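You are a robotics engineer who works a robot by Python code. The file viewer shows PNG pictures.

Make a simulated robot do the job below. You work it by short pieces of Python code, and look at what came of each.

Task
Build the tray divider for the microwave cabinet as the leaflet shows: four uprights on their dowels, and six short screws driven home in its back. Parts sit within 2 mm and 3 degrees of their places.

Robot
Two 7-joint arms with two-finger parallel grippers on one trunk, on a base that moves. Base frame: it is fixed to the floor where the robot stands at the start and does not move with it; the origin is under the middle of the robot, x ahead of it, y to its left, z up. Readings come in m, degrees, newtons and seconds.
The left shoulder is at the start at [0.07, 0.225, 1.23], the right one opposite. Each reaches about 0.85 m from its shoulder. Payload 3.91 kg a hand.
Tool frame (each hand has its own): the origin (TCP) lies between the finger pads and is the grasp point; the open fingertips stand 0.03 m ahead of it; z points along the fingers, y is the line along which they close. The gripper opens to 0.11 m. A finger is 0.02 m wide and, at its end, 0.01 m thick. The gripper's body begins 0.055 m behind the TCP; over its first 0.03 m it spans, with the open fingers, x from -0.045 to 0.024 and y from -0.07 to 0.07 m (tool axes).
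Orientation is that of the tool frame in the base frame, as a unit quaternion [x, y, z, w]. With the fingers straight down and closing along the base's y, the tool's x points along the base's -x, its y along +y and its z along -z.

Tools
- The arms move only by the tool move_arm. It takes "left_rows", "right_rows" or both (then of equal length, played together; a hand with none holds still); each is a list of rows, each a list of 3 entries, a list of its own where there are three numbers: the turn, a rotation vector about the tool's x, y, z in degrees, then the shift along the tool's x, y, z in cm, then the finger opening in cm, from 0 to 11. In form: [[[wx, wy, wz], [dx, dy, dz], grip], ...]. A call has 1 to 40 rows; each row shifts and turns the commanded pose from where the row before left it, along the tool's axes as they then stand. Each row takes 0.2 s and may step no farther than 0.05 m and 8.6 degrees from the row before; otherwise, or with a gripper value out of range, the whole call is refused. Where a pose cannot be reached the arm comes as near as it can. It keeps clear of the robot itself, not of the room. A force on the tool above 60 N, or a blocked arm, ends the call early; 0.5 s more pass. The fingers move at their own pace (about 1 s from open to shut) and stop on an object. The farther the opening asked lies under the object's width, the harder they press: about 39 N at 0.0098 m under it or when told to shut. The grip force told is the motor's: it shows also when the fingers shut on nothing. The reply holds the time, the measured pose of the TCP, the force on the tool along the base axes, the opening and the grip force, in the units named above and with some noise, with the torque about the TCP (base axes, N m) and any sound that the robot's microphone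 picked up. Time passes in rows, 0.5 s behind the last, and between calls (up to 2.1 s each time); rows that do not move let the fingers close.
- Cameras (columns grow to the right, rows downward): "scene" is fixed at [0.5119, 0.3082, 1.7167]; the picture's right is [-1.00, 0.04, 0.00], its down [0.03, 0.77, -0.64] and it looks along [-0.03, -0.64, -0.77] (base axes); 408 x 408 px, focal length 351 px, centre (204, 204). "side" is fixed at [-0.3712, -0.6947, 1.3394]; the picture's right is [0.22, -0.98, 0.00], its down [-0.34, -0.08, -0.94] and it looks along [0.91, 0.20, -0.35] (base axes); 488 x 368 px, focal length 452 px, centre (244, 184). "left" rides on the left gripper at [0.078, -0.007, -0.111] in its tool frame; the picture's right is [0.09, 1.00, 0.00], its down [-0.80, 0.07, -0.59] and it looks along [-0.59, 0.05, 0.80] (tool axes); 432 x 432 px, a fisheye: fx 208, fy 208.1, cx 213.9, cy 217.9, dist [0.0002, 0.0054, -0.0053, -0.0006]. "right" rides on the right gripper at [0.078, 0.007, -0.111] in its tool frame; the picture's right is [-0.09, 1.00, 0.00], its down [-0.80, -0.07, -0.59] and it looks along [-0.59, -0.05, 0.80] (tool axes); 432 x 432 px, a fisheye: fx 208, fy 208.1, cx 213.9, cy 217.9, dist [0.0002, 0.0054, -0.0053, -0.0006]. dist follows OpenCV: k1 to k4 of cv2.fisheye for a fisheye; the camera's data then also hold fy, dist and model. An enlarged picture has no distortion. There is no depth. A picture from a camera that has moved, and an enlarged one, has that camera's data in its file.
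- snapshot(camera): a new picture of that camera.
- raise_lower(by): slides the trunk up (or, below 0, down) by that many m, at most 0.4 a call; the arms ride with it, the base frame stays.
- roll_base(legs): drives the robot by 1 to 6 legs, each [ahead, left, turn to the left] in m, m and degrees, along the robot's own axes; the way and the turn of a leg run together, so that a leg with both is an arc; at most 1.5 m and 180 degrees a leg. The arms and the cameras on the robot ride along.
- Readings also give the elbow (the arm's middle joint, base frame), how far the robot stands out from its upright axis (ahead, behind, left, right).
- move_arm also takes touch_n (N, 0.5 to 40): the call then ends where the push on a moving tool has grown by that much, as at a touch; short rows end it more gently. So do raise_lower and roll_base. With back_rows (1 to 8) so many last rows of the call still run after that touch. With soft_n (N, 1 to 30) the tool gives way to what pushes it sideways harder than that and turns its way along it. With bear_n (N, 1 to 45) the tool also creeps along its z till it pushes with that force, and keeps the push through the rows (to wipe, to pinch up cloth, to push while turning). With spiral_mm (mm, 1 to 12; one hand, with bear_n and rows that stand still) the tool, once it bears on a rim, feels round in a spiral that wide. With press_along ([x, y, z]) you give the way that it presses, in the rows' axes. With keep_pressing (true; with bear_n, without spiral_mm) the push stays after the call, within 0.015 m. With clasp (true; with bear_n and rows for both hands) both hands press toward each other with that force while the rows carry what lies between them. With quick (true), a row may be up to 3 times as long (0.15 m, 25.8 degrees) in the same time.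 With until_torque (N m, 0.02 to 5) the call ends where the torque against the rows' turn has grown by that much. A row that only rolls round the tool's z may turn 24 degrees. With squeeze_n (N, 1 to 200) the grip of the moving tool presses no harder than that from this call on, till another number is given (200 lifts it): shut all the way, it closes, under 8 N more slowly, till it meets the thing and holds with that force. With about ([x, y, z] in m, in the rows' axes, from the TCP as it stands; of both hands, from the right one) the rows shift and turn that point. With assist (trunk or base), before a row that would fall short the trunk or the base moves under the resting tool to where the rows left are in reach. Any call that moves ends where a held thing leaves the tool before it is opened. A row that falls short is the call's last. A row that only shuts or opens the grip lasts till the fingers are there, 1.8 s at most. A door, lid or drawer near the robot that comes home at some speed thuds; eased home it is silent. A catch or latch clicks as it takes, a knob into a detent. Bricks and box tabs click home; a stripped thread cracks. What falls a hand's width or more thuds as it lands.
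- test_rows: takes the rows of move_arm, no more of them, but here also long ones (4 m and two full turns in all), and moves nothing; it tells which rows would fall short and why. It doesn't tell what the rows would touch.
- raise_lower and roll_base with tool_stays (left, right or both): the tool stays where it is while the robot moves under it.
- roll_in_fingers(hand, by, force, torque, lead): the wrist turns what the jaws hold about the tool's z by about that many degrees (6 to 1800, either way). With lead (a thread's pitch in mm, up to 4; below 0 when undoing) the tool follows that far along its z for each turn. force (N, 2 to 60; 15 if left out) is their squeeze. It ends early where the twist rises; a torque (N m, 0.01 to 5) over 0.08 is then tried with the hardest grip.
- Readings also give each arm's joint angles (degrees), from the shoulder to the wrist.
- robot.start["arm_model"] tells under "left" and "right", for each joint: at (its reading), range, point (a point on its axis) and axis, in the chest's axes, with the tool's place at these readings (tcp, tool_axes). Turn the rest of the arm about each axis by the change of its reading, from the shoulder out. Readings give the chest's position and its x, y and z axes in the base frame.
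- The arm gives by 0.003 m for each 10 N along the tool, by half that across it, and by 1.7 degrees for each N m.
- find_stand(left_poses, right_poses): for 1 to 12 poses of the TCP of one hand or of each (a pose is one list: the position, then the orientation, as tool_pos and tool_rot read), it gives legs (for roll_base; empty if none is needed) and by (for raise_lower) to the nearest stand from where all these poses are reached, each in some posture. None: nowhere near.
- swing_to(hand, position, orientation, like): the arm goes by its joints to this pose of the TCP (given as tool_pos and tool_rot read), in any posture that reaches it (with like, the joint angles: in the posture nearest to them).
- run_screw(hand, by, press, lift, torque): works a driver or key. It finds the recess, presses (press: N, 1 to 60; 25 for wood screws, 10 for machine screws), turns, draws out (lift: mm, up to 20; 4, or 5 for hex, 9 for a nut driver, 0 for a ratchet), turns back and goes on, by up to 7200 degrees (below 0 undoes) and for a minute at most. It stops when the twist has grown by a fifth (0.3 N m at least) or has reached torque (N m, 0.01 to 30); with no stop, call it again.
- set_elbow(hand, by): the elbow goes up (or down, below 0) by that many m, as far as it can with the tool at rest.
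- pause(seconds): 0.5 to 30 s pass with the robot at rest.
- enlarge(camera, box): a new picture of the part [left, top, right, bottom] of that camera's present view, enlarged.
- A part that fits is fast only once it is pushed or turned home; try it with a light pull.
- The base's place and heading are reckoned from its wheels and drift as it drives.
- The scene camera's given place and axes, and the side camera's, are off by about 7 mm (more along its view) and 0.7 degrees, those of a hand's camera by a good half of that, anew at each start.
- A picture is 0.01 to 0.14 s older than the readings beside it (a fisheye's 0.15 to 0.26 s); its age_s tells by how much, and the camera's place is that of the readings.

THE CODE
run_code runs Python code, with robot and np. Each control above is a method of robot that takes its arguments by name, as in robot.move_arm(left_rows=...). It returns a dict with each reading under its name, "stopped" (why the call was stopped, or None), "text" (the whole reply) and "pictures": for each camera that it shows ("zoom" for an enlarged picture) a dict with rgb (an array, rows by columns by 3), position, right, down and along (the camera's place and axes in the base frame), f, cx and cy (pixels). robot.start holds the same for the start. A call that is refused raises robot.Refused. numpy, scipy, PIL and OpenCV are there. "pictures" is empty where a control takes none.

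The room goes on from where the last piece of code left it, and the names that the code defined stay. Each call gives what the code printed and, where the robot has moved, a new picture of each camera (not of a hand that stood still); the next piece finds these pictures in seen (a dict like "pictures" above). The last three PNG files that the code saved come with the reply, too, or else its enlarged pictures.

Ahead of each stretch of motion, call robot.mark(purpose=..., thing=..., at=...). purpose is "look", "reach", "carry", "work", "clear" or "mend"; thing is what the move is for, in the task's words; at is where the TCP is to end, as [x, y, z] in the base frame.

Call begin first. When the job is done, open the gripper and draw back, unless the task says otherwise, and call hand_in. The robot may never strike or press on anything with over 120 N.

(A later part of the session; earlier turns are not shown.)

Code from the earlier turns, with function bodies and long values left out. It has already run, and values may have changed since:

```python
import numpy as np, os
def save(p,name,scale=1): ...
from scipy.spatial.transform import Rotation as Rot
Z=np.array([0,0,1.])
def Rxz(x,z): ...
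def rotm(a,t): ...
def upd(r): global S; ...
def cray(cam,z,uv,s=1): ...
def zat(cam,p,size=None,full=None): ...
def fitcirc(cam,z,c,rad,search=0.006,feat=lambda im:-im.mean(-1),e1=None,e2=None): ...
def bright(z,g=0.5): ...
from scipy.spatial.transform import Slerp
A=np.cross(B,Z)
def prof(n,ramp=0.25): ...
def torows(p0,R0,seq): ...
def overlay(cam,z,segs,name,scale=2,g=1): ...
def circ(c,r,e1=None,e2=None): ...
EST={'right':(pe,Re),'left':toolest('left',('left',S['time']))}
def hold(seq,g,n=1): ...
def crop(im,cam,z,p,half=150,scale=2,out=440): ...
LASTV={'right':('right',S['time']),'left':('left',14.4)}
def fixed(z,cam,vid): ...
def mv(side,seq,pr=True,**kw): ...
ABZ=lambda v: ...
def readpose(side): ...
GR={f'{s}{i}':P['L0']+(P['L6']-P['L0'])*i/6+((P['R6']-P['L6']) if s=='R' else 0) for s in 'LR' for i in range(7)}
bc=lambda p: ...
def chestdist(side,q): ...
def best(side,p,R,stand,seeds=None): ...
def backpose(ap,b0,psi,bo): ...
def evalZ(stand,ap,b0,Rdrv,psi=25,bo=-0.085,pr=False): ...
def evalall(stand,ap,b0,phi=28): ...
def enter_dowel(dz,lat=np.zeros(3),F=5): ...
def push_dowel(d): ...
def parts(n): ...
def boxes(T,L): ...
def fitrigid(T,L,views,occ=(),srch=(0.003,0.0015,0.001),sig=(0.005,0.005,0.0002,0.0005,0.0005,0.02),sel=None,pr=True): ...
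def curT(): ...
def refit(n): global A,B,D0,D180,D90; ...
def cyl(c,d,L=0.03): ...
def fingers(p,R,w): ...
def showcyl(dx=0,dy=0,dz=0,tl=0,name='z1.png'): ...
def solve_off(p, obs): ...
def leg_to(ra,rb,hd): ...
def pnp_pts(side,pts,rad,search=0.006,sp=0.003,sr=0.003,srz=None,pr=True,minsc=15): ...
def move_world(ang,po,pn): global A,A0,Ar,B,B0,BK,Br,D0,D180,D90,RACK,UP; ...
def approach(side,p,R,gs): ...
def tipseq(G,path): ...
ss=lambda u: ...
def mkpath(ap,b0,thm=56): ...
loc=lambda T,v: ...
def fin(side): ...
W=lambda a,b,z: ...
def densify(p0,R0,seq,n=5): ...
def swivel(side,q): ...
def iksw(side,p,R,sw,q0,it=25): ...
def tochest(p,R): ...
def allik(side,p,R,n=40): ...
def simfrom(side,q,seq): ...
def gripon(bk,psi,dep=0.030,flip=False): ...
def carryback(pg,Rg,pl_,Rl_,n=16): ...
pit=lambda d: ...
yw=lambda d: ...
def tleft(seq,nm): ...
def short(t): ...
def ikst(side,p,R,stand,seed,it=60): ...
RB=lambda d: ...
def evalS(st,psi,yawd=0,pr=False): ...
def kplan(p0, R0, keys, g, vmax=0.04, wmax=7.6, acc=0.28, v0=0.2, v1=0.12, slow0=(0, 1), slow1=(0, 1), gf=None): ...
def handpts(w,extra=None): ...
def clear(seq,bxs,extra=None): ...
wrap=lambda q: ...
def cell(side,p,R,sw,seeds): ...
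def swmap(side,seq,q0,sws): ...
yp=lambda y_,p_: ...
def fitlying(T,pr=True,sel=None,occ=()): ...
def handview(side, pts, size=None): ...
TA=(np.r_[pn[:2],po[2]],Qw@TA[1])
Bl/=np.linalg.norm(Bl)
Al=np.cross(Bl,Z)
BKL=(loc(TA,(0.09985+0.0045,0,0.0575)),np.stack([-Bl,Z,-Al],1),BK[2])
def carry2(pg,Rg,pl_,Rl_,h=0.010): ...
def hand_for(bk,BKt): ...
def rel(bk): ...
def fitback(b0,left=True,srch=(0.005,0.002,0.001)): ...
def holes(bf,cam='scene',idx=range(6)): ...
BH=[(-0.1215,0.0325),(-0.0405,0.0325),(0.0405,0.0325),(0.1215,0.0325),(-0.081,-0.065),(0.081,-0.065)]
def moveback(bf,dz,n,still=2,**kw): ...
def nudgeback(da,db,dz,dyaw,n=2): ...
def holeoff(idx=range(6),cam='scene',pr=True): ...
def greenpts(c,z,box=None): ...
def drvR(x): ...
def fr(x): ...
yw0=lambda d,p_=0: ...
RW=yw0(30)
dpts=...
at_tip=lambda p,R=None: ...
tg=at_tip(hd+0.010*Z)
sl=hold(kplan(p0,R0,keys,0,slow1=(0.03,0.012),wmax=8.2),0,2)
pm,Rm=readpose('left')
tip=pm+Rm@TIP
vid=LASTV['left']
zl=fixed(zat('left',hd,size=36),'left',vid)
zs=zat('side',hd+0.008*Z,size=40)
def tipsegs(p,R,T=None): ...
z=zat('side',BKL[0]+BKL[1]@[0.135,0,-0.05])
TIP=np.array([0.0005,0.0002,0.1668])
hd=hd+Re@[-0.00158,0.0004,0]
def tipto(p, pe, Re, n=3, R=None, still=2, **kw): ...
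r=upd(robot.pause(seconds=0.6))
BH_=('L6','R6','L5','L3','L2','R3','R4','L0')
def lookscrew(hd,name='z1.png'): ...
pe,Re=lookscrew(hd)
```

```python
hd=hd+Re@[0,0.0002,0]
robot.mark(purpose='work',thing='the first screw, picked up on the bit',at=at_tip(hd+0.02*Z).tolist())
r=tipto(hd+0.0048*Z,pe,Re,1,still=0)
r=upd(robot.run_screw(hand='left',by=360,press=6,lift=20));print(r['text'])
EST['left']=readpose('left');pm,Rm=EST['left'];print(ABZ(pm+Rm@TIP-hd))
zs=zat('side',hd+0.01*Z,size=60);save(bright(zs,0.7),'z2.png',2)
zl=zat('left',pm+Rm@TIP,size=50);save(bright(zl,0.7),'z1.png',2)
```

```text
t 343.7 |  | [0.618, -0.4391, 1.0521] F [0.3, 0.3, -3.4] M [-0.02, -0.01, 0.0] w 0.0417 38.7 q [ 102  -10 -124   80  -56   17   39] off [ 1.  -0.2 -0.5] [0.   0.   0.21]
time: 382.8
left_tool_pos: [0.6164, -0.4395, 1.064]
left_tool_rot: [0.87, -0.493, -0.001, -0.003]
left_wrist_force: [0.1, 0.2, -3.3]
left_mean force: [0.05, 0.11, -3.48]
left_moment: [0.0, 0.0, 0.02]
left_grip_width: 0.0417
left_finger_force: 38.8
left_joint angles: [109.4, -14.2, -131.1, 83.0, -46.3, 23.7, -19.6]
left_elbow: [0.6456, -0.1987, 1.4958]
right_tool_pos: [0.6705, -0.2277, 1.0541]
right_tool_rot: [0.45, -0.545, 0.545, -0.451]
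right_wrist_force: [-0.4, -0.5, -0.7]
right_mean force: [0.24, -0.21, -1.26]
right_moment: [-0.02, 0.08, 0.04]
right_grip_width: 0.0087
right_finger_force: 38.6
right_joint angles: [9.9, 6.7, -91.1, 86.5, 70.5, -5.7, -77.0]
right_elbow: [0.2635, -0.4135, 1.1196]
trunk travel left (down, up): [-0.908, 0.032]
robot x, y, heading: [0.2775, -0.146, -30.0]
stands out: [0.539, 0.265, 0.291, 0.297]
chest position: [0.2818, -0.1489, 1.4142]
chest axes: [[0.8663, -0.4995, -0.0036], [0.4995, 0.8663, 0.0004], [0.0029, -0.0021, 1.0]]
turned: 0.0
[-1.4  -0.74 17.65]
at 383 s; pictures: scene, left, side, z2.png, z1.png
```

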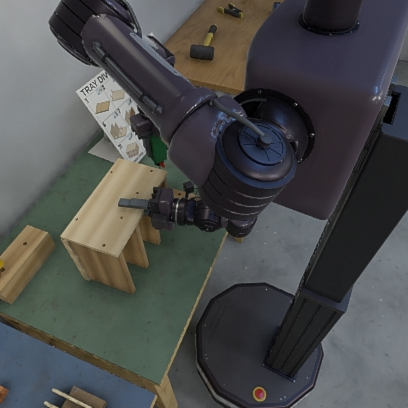

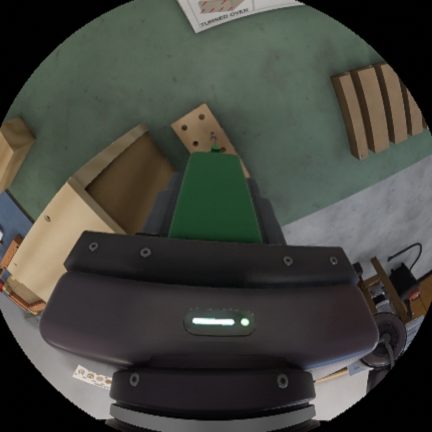

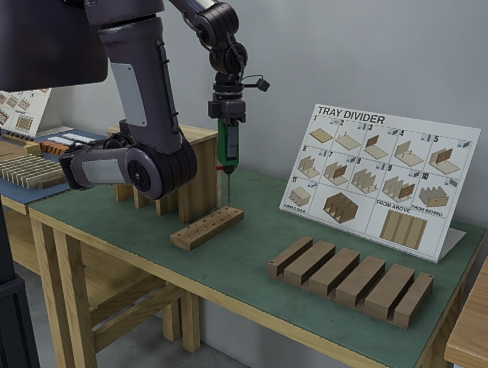

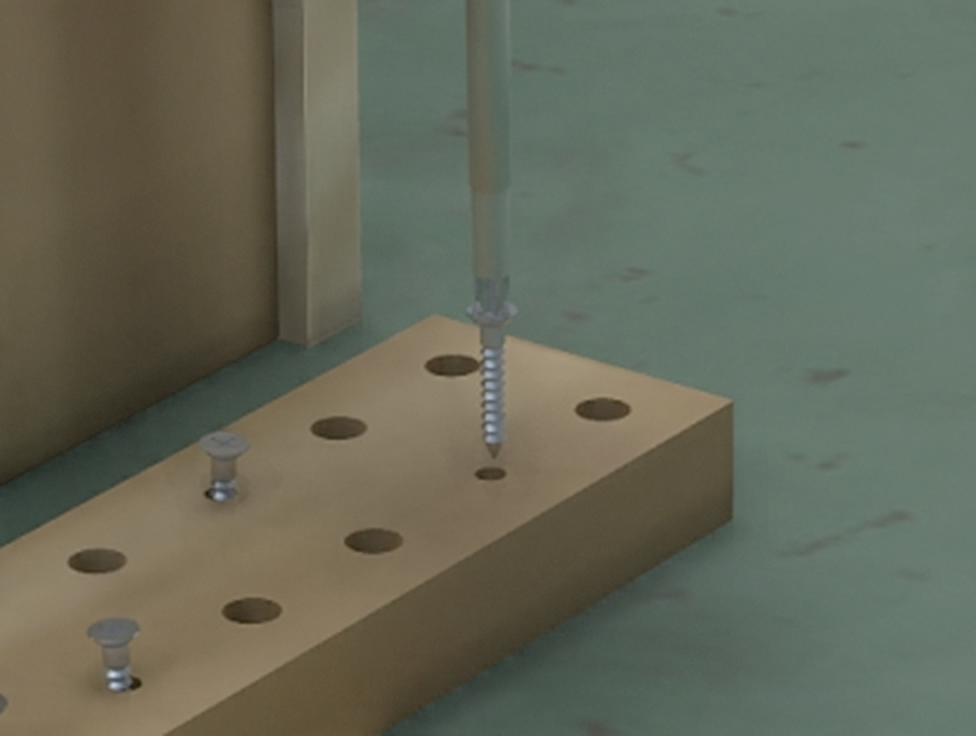

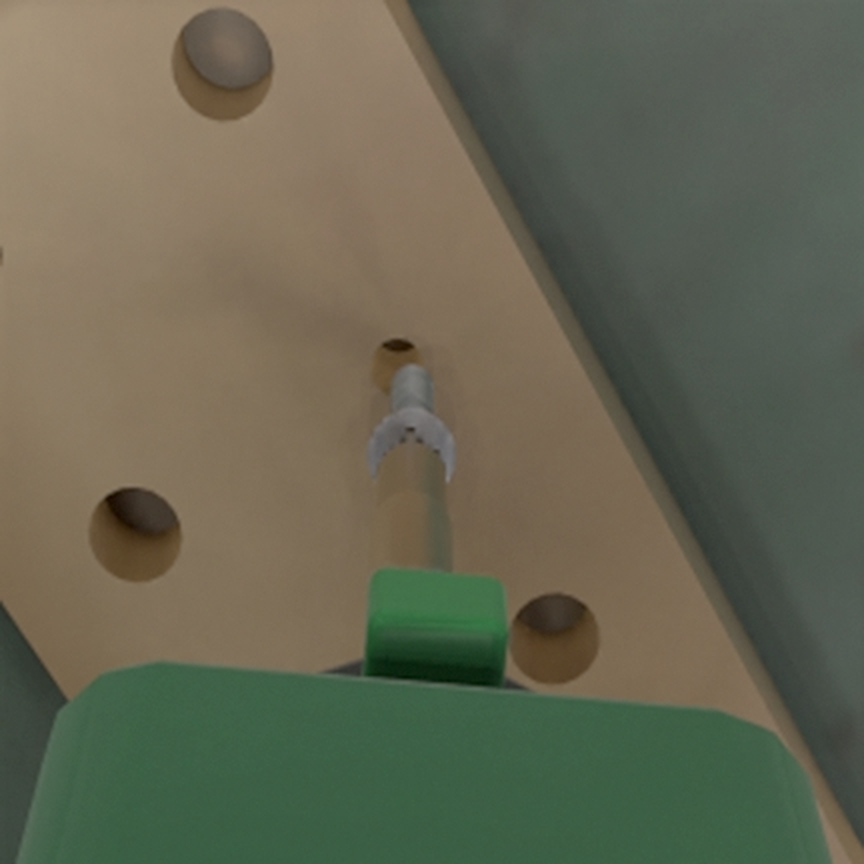

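```python
pe,Re=pnp_pts('left',[GR[k] for k in BH_],0.0045)
ax_=Re[:,2];b_=pe+Re@TIP
def on_axis(cam,z,uv,b_,ax_,s=2):
    o,d=cray(cam,z,uv,s);n=np.cross(d,ax_);n/=np.linalg.norm(n);m=np.cross(n,ax_);p=o+d*((b_-o)@m)/(d@m);return p
for u in((493,458),(492,311)): p=on_axis('side',zs,u,b_,ax_);print((Re.T@(p-pe)*1000).round(2))
STIP=np.array([TIP[0],TIP[1],(Re.T@(on_axis('side',zs,(493,458),b_,ax_)-pe))[2]])
def level(R):
    x=R[:,0]*[1,1,0];return Rxz(x/np.linalg.norm(x),-Z)
HOLE=lambda i:BKL[0]+BKL[1]@[BH[i][0],0.0046,BH[i][1]]
spts=np.concatenate([dpts,np.array([[0,0,z_] for z_ in np.arange(0.168,0.192,0.004)])])
def toback(i,h=0.007,R=None):
    p0,R0=EST['left'];R=level(R0) if R is None else R;tg=HOLE(i)+h*Z-R@STIP;top=tg[2]+0.022;d=(tg-p0)*[1,1,0];L=np.linalg.norm(d);u=d/L
    Rh=Slerp([0,1],Rot.from_matrix([R0,R]))
    keys=[(p0+0.04*Z,R0),(np.r_[(p0+0.004*u)[:2],top-0.06],Rh(0.5).as_matrix()),(np.r_[(p0+min(0.035,0.3*L)*u)[:2],top-0.006],Rh(0.8).as_matrix()),(np.r_[(tg-0.018*u)[:2],top-0.002],R),(tg,R)]
    return hold(kplan(p0,R0,keys,0,vmax=0.034,acc=0.24,slow0=(0.015,0.012),slow1=(0.02,0.01)),0,2),tg
sl,tg=toback(3);cl=clear([(p,R,4.2) for p,R,g in sl],boxes(TA,parts(4))+[BKL],spts);print(len(sl),cl)
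t=robot.test_rows(left_rows=torows(*EST['left'],sl));print(t['text'])
assert 'every row' in t['text'] and cl.min()>=4
robot.mark(purpose='carry',thing='the first screw',at=tg.tolist())
r=mv('left',sl);r=upd(robot.pause(seconds=0.7));print(r['right_wrist_force'],r['right_tool_pos'])
pm,Rm=readpose('left');print(ABZ(pm+Rm@STIP-HOLE(3)))
s=holeoff()
zl=handview('left',[HOLE(3)],72)[0][1];save(overlay('left',zl,[circ(HOLE(3),0.004)],None,2,0.8),'z1.png')
zs=zat('side',HOLE(3));save(bright(zs,0.8),'z2.png',2)
zc=zat('scene',HOLE(3));save(bright(zc,0.8),'z3.png',2)
```

```text
pnp 4 turn [-0.03 -0.05  0.  ] shift [ 1.33  0.4  -0.18] res 0.13
[  0.9    0.32 189.85]
[  0.84   0.31 164.84]
16 [48 47 50 59 71 79 76 69 52 35 29 23 15  9  9  9]
every row is in reach
t 386.3 |  | [0.6304, -0.3365, 1.2538] F [-0.4, 0.5, -3.5] M [-0.03, -0.04, 0.02] w 0.0417 39.3 q [ 130   14 -112  110  -66   32  -24] off [ 0.7  1.3 -1.7] [ 0.1  -0.06 -0.27]
[0.6, -0.2, -1.1] [0.6698, -0.2254, 1.0562]
[0.12 1.87 6.11]
0 [-0.34 -0.63] 1 [-0.49 -0.68] 2 [-0.74 -0.72] 3 [-0.97 -0.84] 4 [-0.53 -0.96] 5 [-0.95 -1.13] | ahead -0.67 left -0.83 mm, yaw -0.16 deg
at 387 s; pictures: scene, left, side, z1.png, z2.png, z3.png
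```

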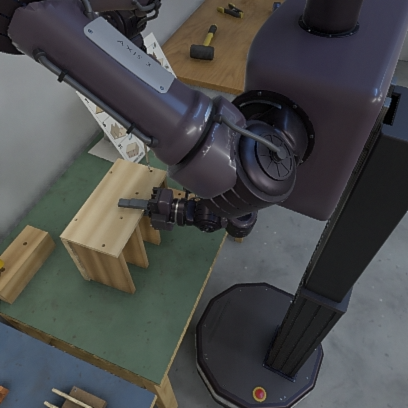

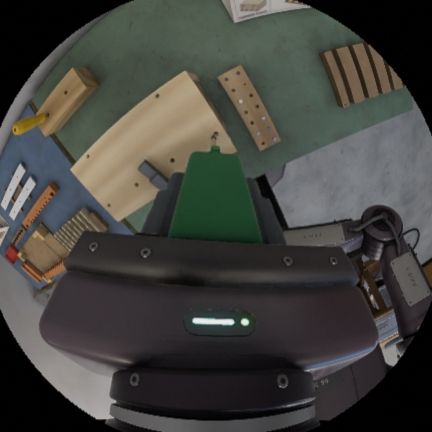

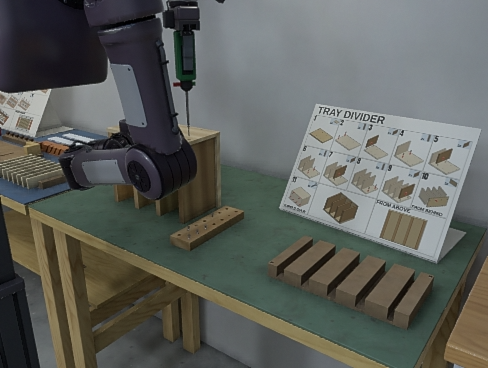

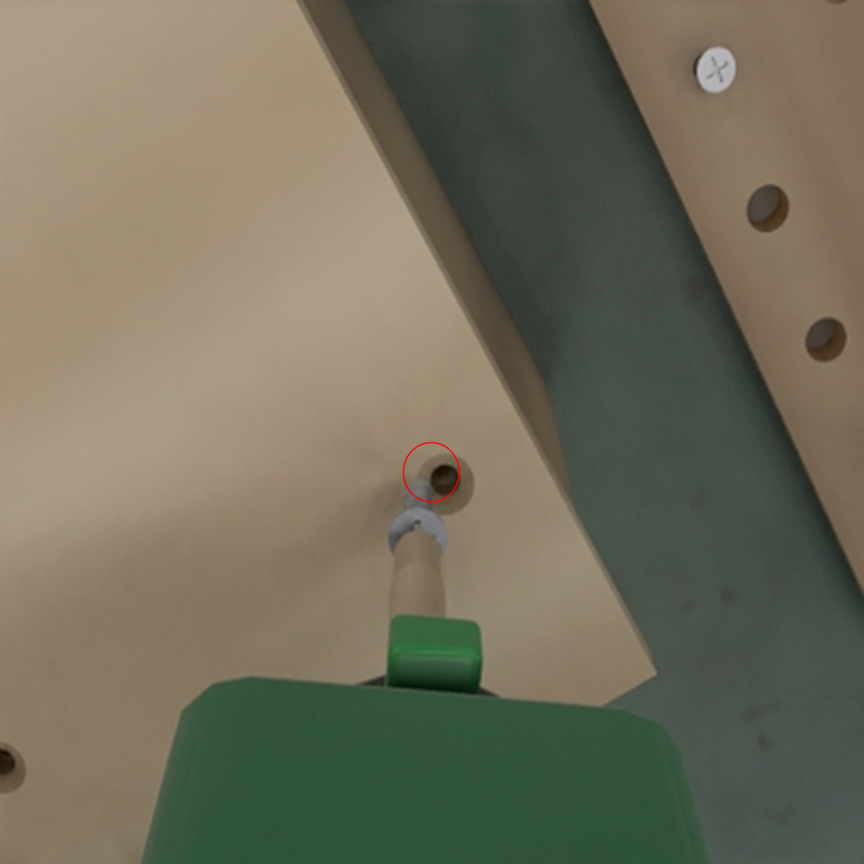

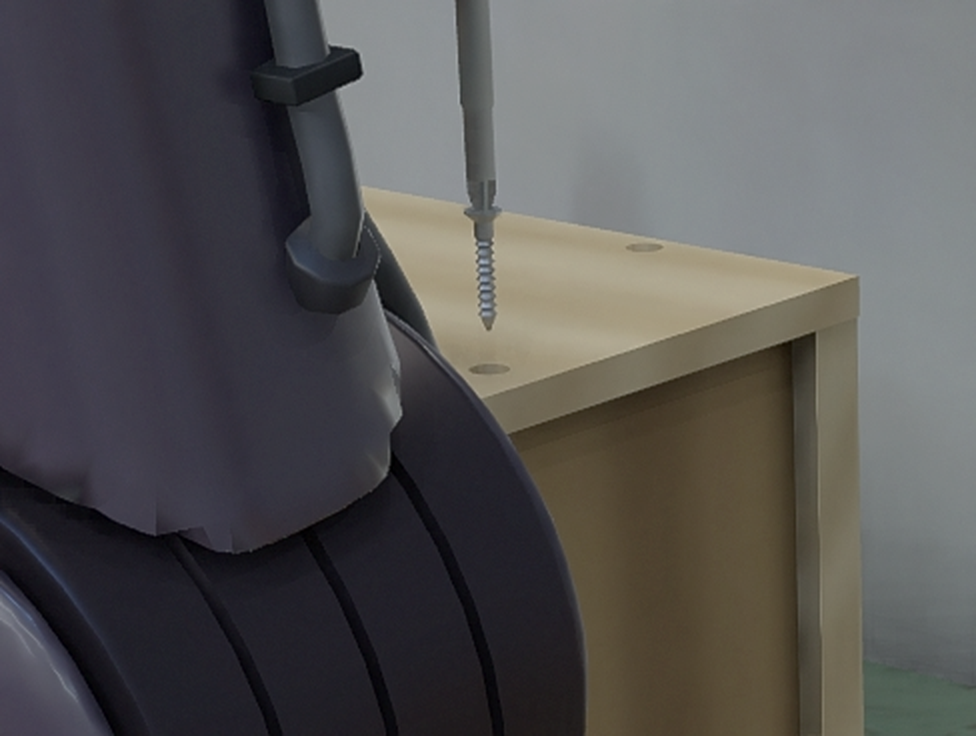

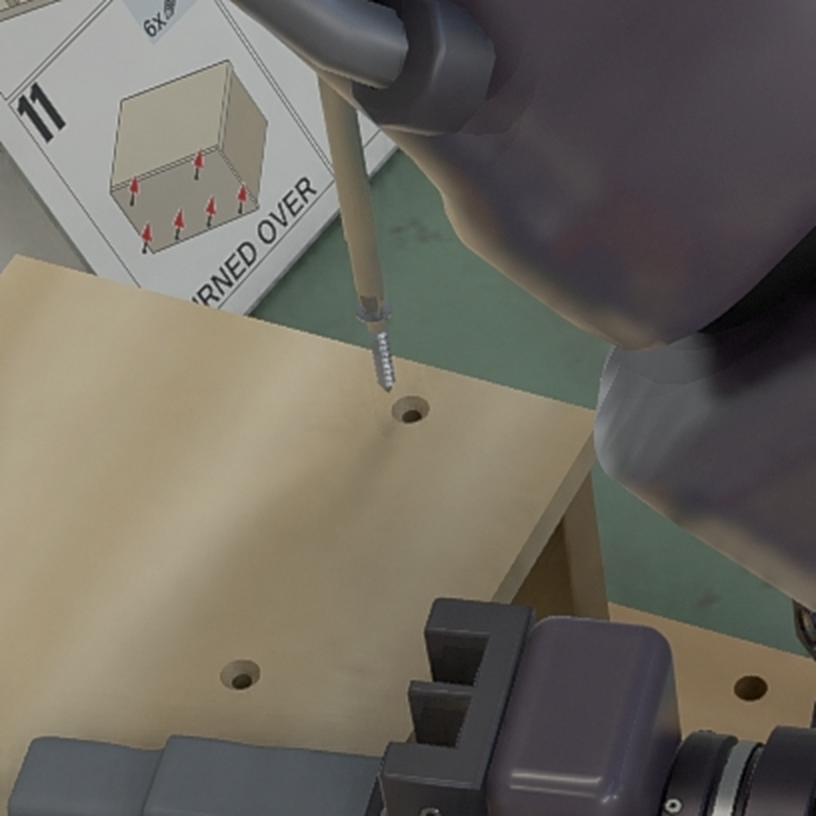

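```python
Tn=fitlying(TA,occ=[BKL],sel=lambda j,q,i,cam:q[0]<0.9);print(ABZ(Tn[0]-TA[0]))
robot.mark(purpose='work',thing='the back, held square on the divider',at=EST['right'][0].tolist())
nudgeback(0.85,1.0,0.0,0.08)
s=holeoff()
```

```text
rigid n [62, 68, 57, 23, 6, 6, 2, 23, 84, 49, 48] med 0.11 d [ 0.03  0.1  -0.13] [ 0.    0.19 -0.12] sd [0.05 0.04 0.03] [0.02 0.03 0.02]
[0.13 0.1  0.03]
t 388.0 |  | [0.6722, -0.2255, 1.0549] F [-1.4, -0.2, 0.0] M [-0.11, 0.03, -0.04] w 0.0087 38.6 q [ 10   6 -91  86  70  -6 -77] off [-0.3  0.3  1.5] [-0.07 -0.25 -0.41]
[-0.5, 0.1, -1.0] [0.02, 0.05, -0.02]
0 [0.62 0.57] 1 [0.34 0.53] 2 [0.1  0.49] 3 [-0.2   0.37] 4 [0.35 0.22] 5 [-0.11  0.04] | ahead 0.18 left 0.37 mm, yaw -0.19 deg
at 389 s; pictures: scene, side, 1657_zoom.png, 1658_zoom.png, 1659_zoom.png
```

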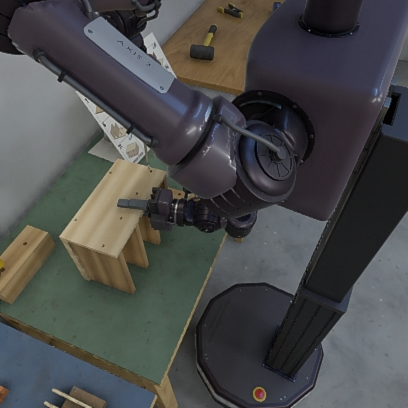

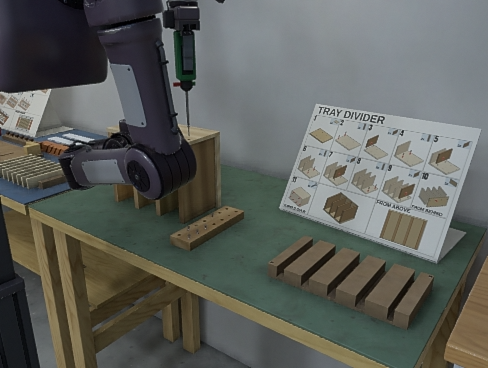

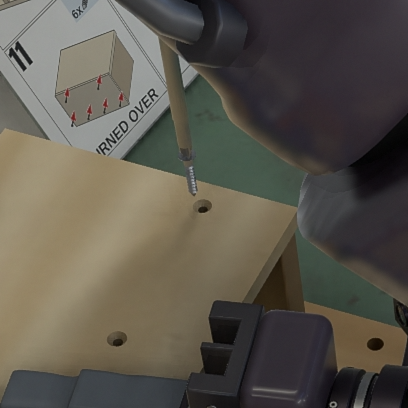

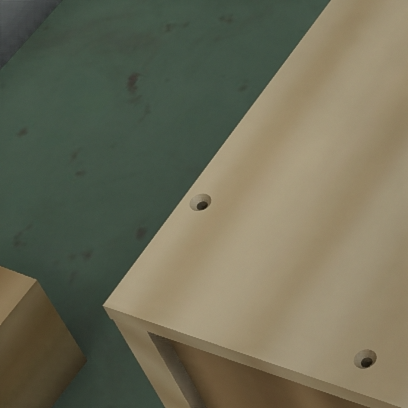

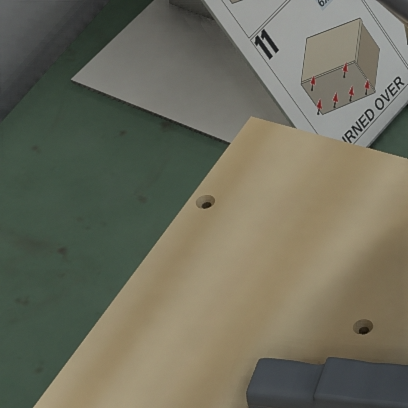

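```python
p0,R0=EST['right'];Q=rotm(Z,np.radians(0.17));p1=BKL[0]+(-0.1*Al-0.35*Bl)/1000+Q@(p0-BKL[0])
seq=[(p1,Q@R0,0),(p1,Q@R0,0),(p1-0.0015*Z,Q@R0,0),(p1-0.003*Z,Q@R0,0)]
r=mv('right',hold(seq,0,2));EST['right']=seq[-1][:2];r=upd(robot.pause(seconds=0.6));print(r['right_wrist_force'],r['right_moment'])
s=holeoff()
```

```text
t 390.2 |  | [0.6719, -0.226, 1.0548] F [0.5, 0.5, 7.6] M [0.03, 0.42, 0.2] w 0.0087 39.0 q [ 10   7 -91  86  70  -6 -77] off [-0.4  0.1  4.4] [-0.01 -0.2  -0.4 ]
[-2.4, 0.1, 6.4] [-0.1, 0.17, 0.15]
0 [ 0.42 -0.15] 1 [ 0.33 -0.2 ] 2 [ 0.12 -0.28] 3 [-0.01 -0.35] 4 [ 0.36 -0.47] 5 [ 0.05 -0.71] | ahead 0.21 left -0.36 mm, yaw -0.13 deg
at 391 s; pictures: scene, side, 1667_zoom.png, 1668_zoom.png, 1669_zoom.png
```

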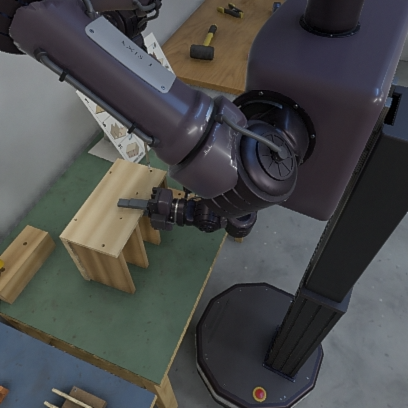

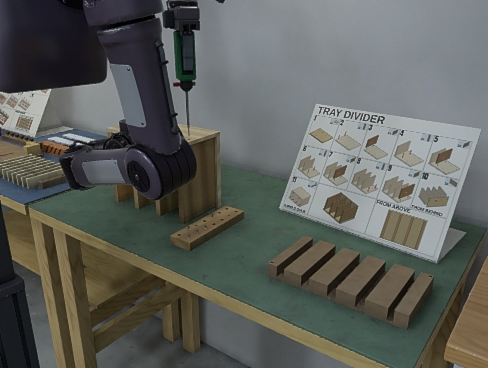

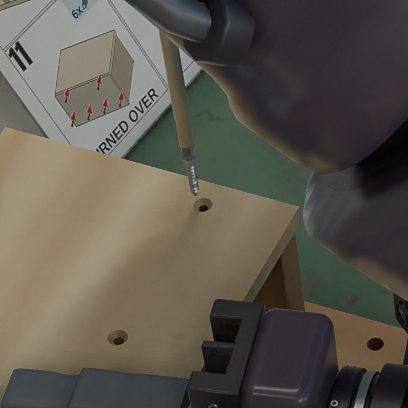

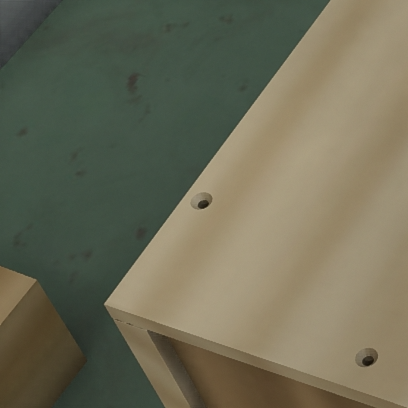

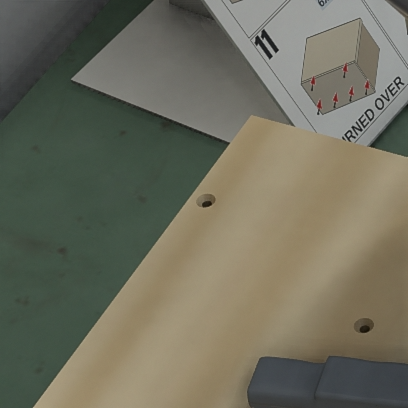

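```python
csk=lambda im:np.abs(im-np.median(im,(0,1))).sum(-1)
def lookhole(i,name='z1.png',guess=None):
    pm,Rm=readpose('left');c=HOLE(i);zl=handview('left',[c],36)[0][1]
    p,r_,e,sc=fitcirc('left',zl,c if guess is None else guess,0.004,0.004,feat=lambda im:np.minimum(csk(im),45))
    print('hole seen',ABZ(p-c),'r %.2f e %.2f sc %d'%(r_*1000,e*1000,sc),'| point - hole',ABZ(pm+Rm@STIP-p))
    sp=pm+Rm@STIP;sg=[circ(p,0.004),circ(sp,0.0005),circ(sp-0.0035*Rm[:,2],0.002),circ(sp-0.025*Rm[:,2],0.004)]
    ims=[crop(overlay('left',zl,sg,None,2,0.7),'left',zl,p+0.008*Z,190,2,480)]
    for cam in('side','scene'):
        z=zat(cam,c+0.008*Z,size=40);ims.append(crop(overlay(cam,z,[[q+(c-p) for q in s_] for s_ in sg],None,2,0.7),cam,z,c+0.01*Z,190 if cam=='side' else 150,2,480))
    save(np.hstack(ims),name);return pm,Rm,p
def pointto(d,R=None,n=2,still=2,**kw):
    p0,R0=EST['left'];t0=p0+R0@STIP;seq=[];rv=np.zeros(3) if R is None else R
    for t in prof(n,0.4):
        Q=Rot.from_rotvec(rv*t).as_matrix()@R0;seq.append((t0+d*t-Q@STIP,Q,0))
    r=mv('left',hold(seq,0,still),**kw);EST['left']=seq[-1][:2];return r
pm,Rm,ph=lookhole(3);print(np.degrees(np.cross(Rm[:,2],-Z)))
```

```text
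hole seen [-0.15 -0.8   0.  ] r 4.28 e 0.04 sc 24 | point - hole [1.29 1.84 6.8 ]
[-0.1794  0.0905  0.    ]
at 391 s; pictures: z1.png
```

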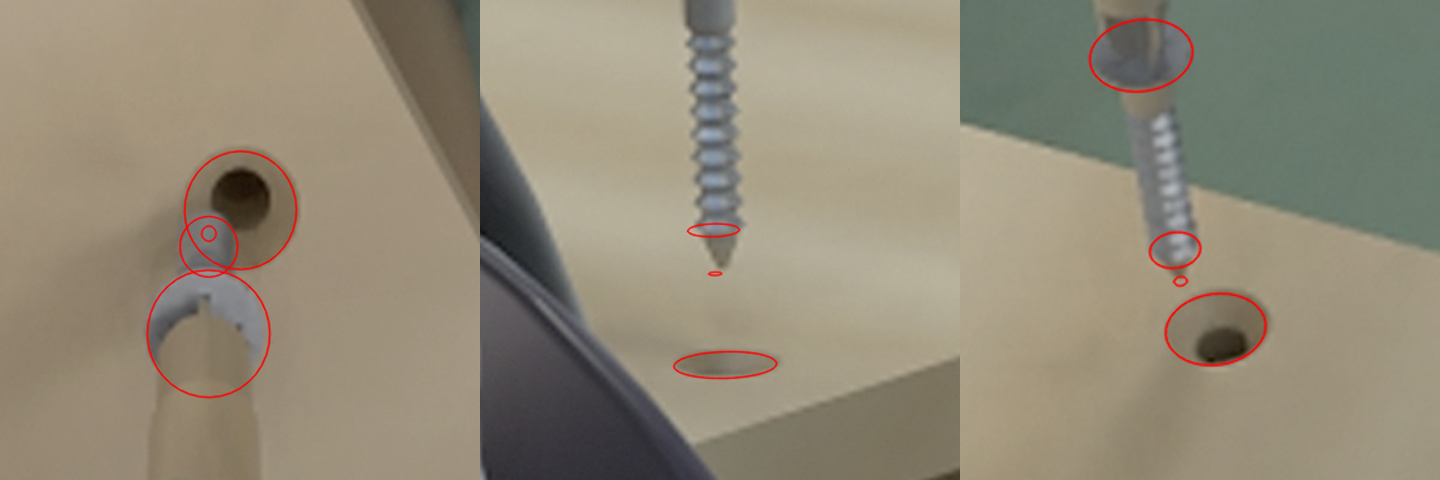

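```python
robot.mark(purpose='carry',thing='the first screw',at=(HOLE(3)+0.004*Z-Rm@STIP).tolist())
r=pointto(ph+0.004*Z-(pm+Rm@STIP));r=upd(robot.pause(seconds=0.6))
pm,Rm,ph=lookhole(3,guess=ph)
```

```text
t 391.7 |  | [0.6284, -0.338, 1.253] F [-0.1, -0.4, -3.1] M [0.0, -0.02, -0.01] w 0.0417 39.0 q [ 129   13 -112  110  -66   32  -24] off [0.6 1.  0.4] [ 0.1  -0.06 -0.17]
hole seen [-0.82 -0.03  0.  ] r 4.32 e 0.06 sc 21 | point - hole [ 0.07 -0.31  4.66]
at 392 s; pictures: scene, side, z1.png
```

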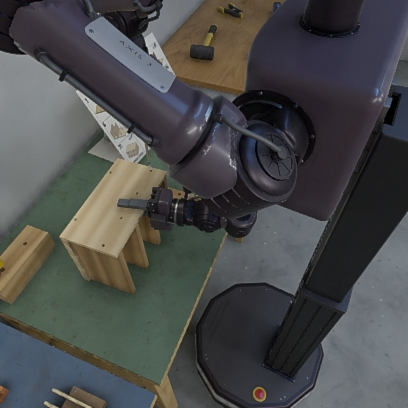

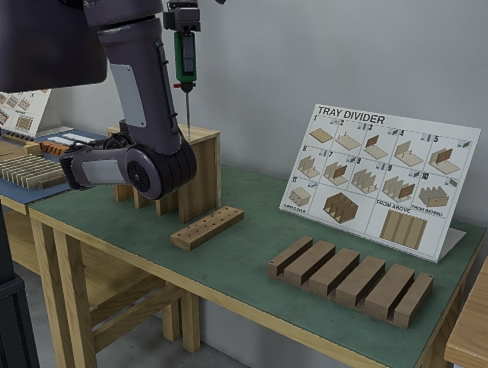

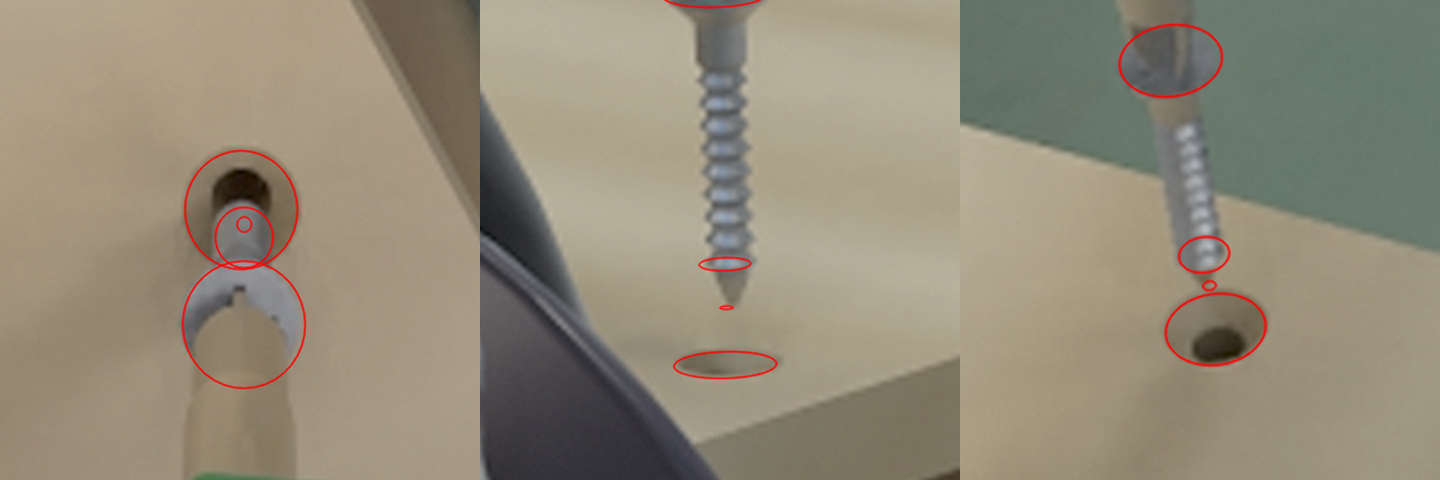

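```python
robot.mark(purpose='work',thing='the first screw, driven home',at=(HOLE(3)-0.002*Z-Rm@TIP).tolist())
def report_rs(r):
    print('t',r['time'],r['stopped'],'F',r['left_wrist_force'],'M',r['left_moment'],'w',r['left_grip_width'],'q',np.round(r['left_joint angles']).astype(int),'right F',r['right_wrist_force'])
    for l in r['text'].split('\n'):
        if l and not l.startswith(('time','left_','right_','trunk','robot x','stands','chest','left joints','right joints')): print('   >',l)
r=upd(robot.run_screw(hand='left',by=7200,press=25,lift=15));report_rs(r)
EST['left']=readpose('left');pm,Rm=EST['left'];print('bit - hole',ABZ(pm+Rm@TIP-HOLE(3)),np.degrees(np.cross(Rm[:,2],-Z)).round(2))
def lookdone(i,name='z1.png'):
    c=HOLE(i);ims=[]
    for cam in('left','side','scene'):
        z=zat(cam,c+0.005*Z,size=40);ims.append(crop(overlay(cam,z,[],None,2,0.7),cam,z,c+0.005*Z,190 if cam!='scene' else 150,2,480))
    save(np.hstack(ims),name)
lookdone(3)
```

```text
t 440.1 it turns freely and follows no thread F [-0.9, -0.2, -3.5] M [0.01, -0.03, 0.0] w 0.0417 q [ 127   14 -111  110  -67   30  -23] right F [-0.8, -2.1, 7.5]
   > turned: 0.0
   > stopped: it turns freely and follows no thread
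bit - hole [-5.84 -1.82 15.67] [-0.2   0.18  0.  ]
at 440 s; pictures: scene, left, side, z1.png
```

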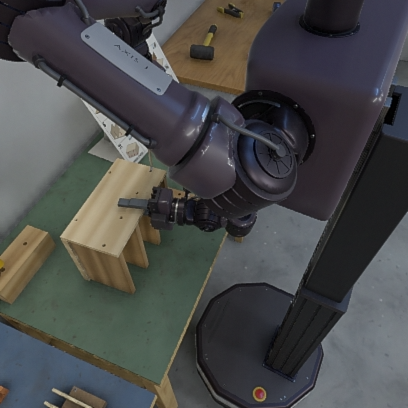

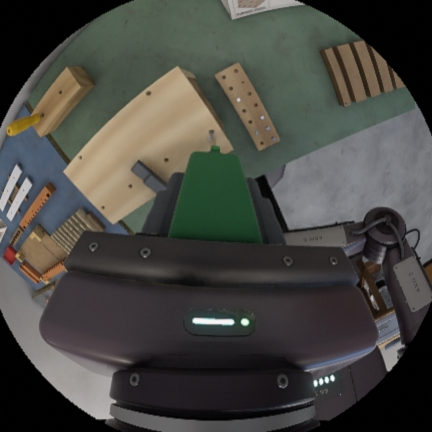

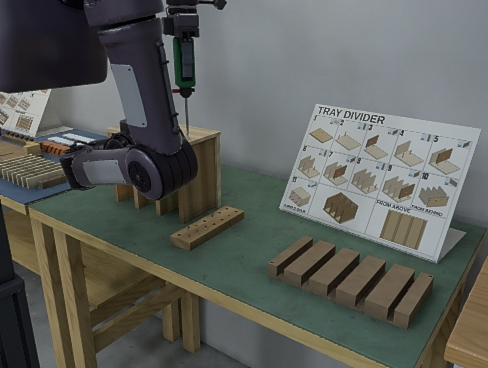

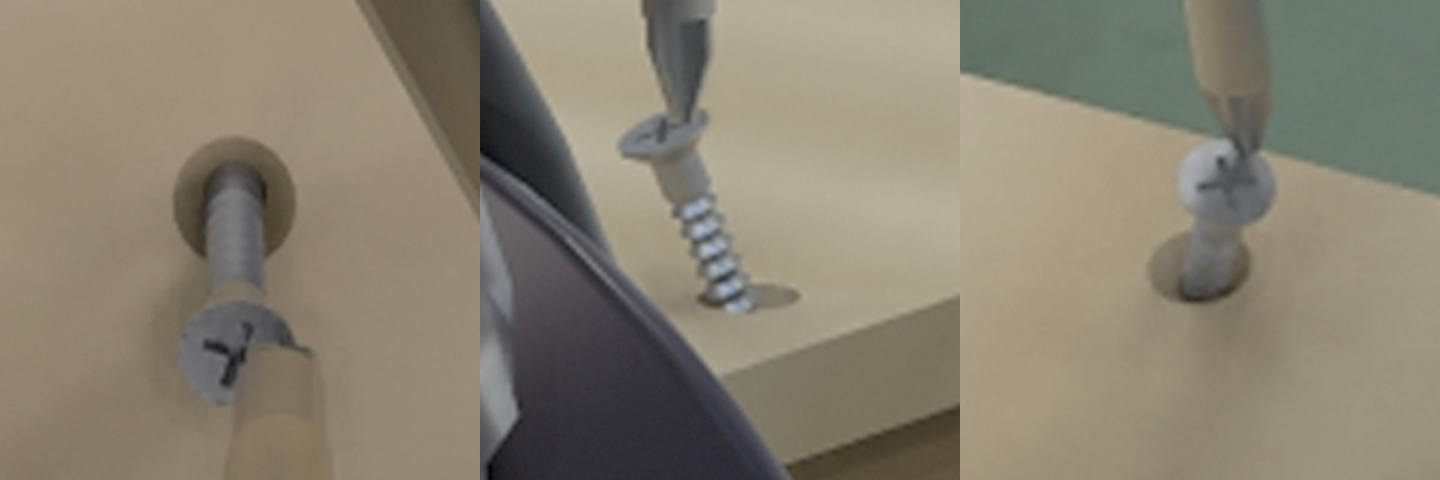

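```python
print(r['text'])
nose=pm+Rm@[0,0,0.066]
z=zat('side',nose,size=60);save(bright(z,0.7),'z1.png',2)
z=zat('left',pm+Rm@[0.015,0,0.066],size=60);save(bright(z,0.7),'z2.png',2)
s=holeoff(idx=(0,1,2,4,5))
z=zat('left',HOLE(2),size=36);a=bright(z,0.6);z=zat('left',HOLE(5),size=36);b=bright(z,0.6);z=zat('left',HOLE(4),size=36);c=bright(z,0.6)
save(np.hstack([a,b,c]),'z3.png')
```

```text
time: 440.1
left_tool_pos: [0.6225, -0.3384, 1.2409]
left_tool_rot: [0.87, -0.493, 0.001, -0.002]
left_wrist_force: [-0.9, -0.2, -3.5]
left_moment: [0.01, -0.03, 0.0]
left_grip_width: 0.0417
left_finger_force: 39.5
left_joint angles: [127.1, 13.6, -110.7, 110.5, -66.8, 29.7, -22.8]
left_elbow: [0.6868, -0.0585, 1.5868]
right_tool_pos: [0.6712, -0.2273, 1.0538]
right_tool_rot: [0.451, -0.544, 0.544, -0.452]
right_wrist_force: [-0.8, -2.1, 7.5]
right_moment: [-0.03, 0.29, 0.36]
right_grip_width: 0.0087
right_finger_force: 38.8
right_joint angles: [10.1, 6.9, -90.9, 86.7, 70.1, -5.9, -76.9]
right_elbow: [0.2618, -0.4161, 1.1158]
trunk travel left (down, up): [-0.908, 0.032]
robot x, y, heading: [0.2775, -0.146, -30.0]
stands out: [0.493, 0.265, 0.342, 0.298]
chest position: [0.2803, -0.1464, 1.4118]
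chest axes: [[0.8663, -0.4995, -0.0027], [0.4996, 0.8663, 0.0002], [0.0022, -0.0015, 1.0]]
turned: 0.0
stopped: it turns freely and follows no thread
0 [-1.15 -1.4 ] 1 [-0.24 -1.41] 2 [ 0.59 -1.43] 4 [-0.75 -0.47] 5 [ 0.96 -0.62] | ahead 0.13 left -1.13 mm, yaw 0.58 deg
at 440 s; pictures: z1.png, z2.png, z3.png
```

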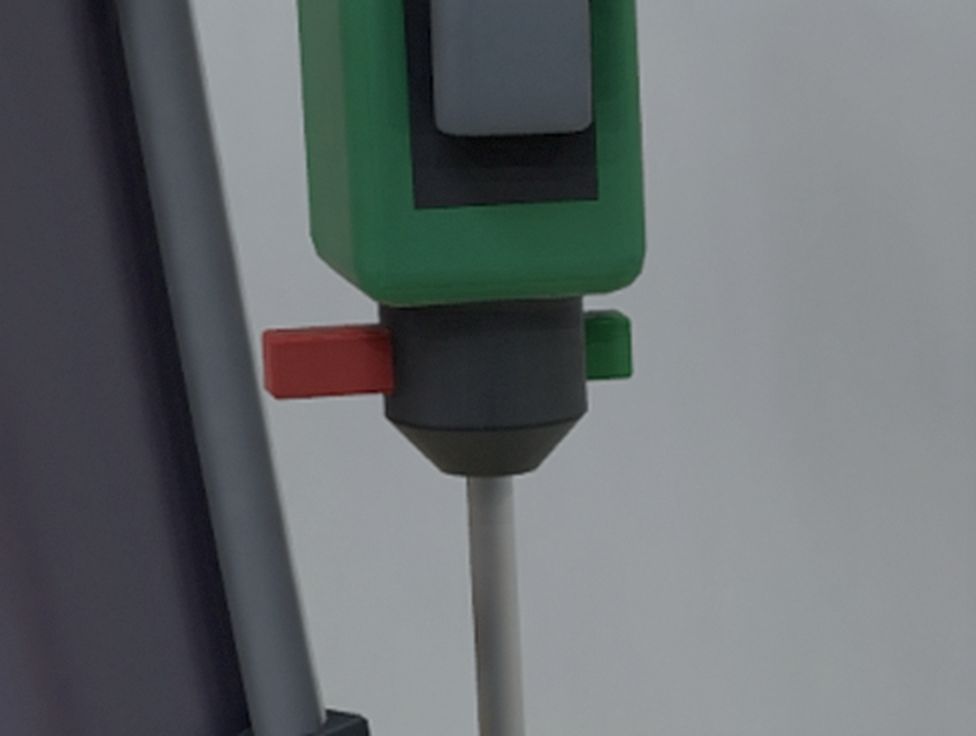

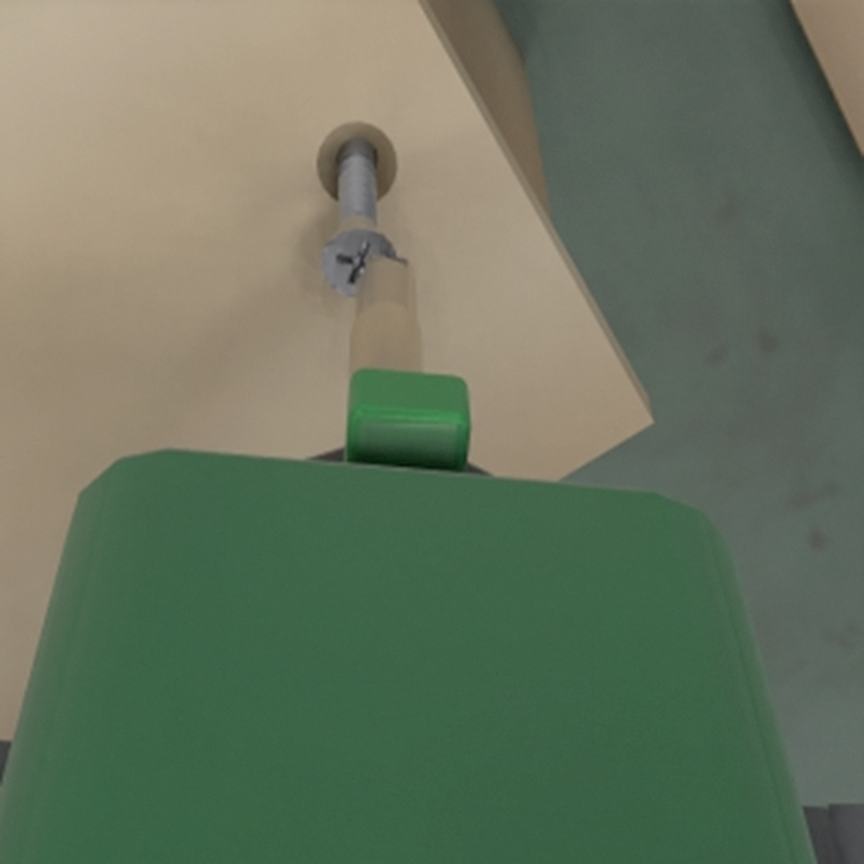

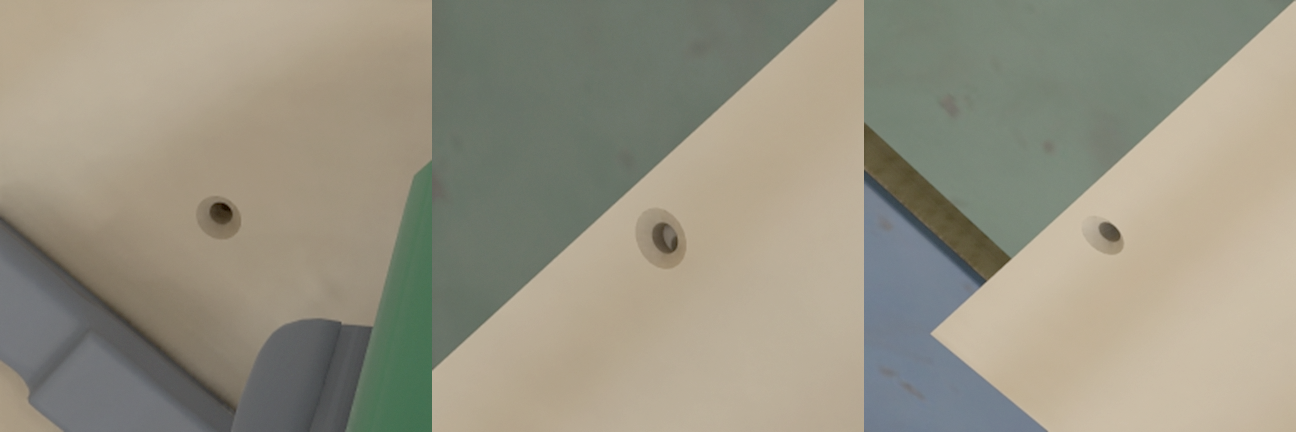

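```python
c=HOLE(3)+0.008*Z-0.003*A
V3={'side':zat('side',c,size=24),'scene':zat('scene',c,size=24),'left':handview('left',[c],30)[0][1]}
for k,z in V3.items(): save(bright(z,0.7),'m_'+k+'.png',2)
```

```text
at 440 s; pictures: m_side.png, m_scene.png, m_left.png
```

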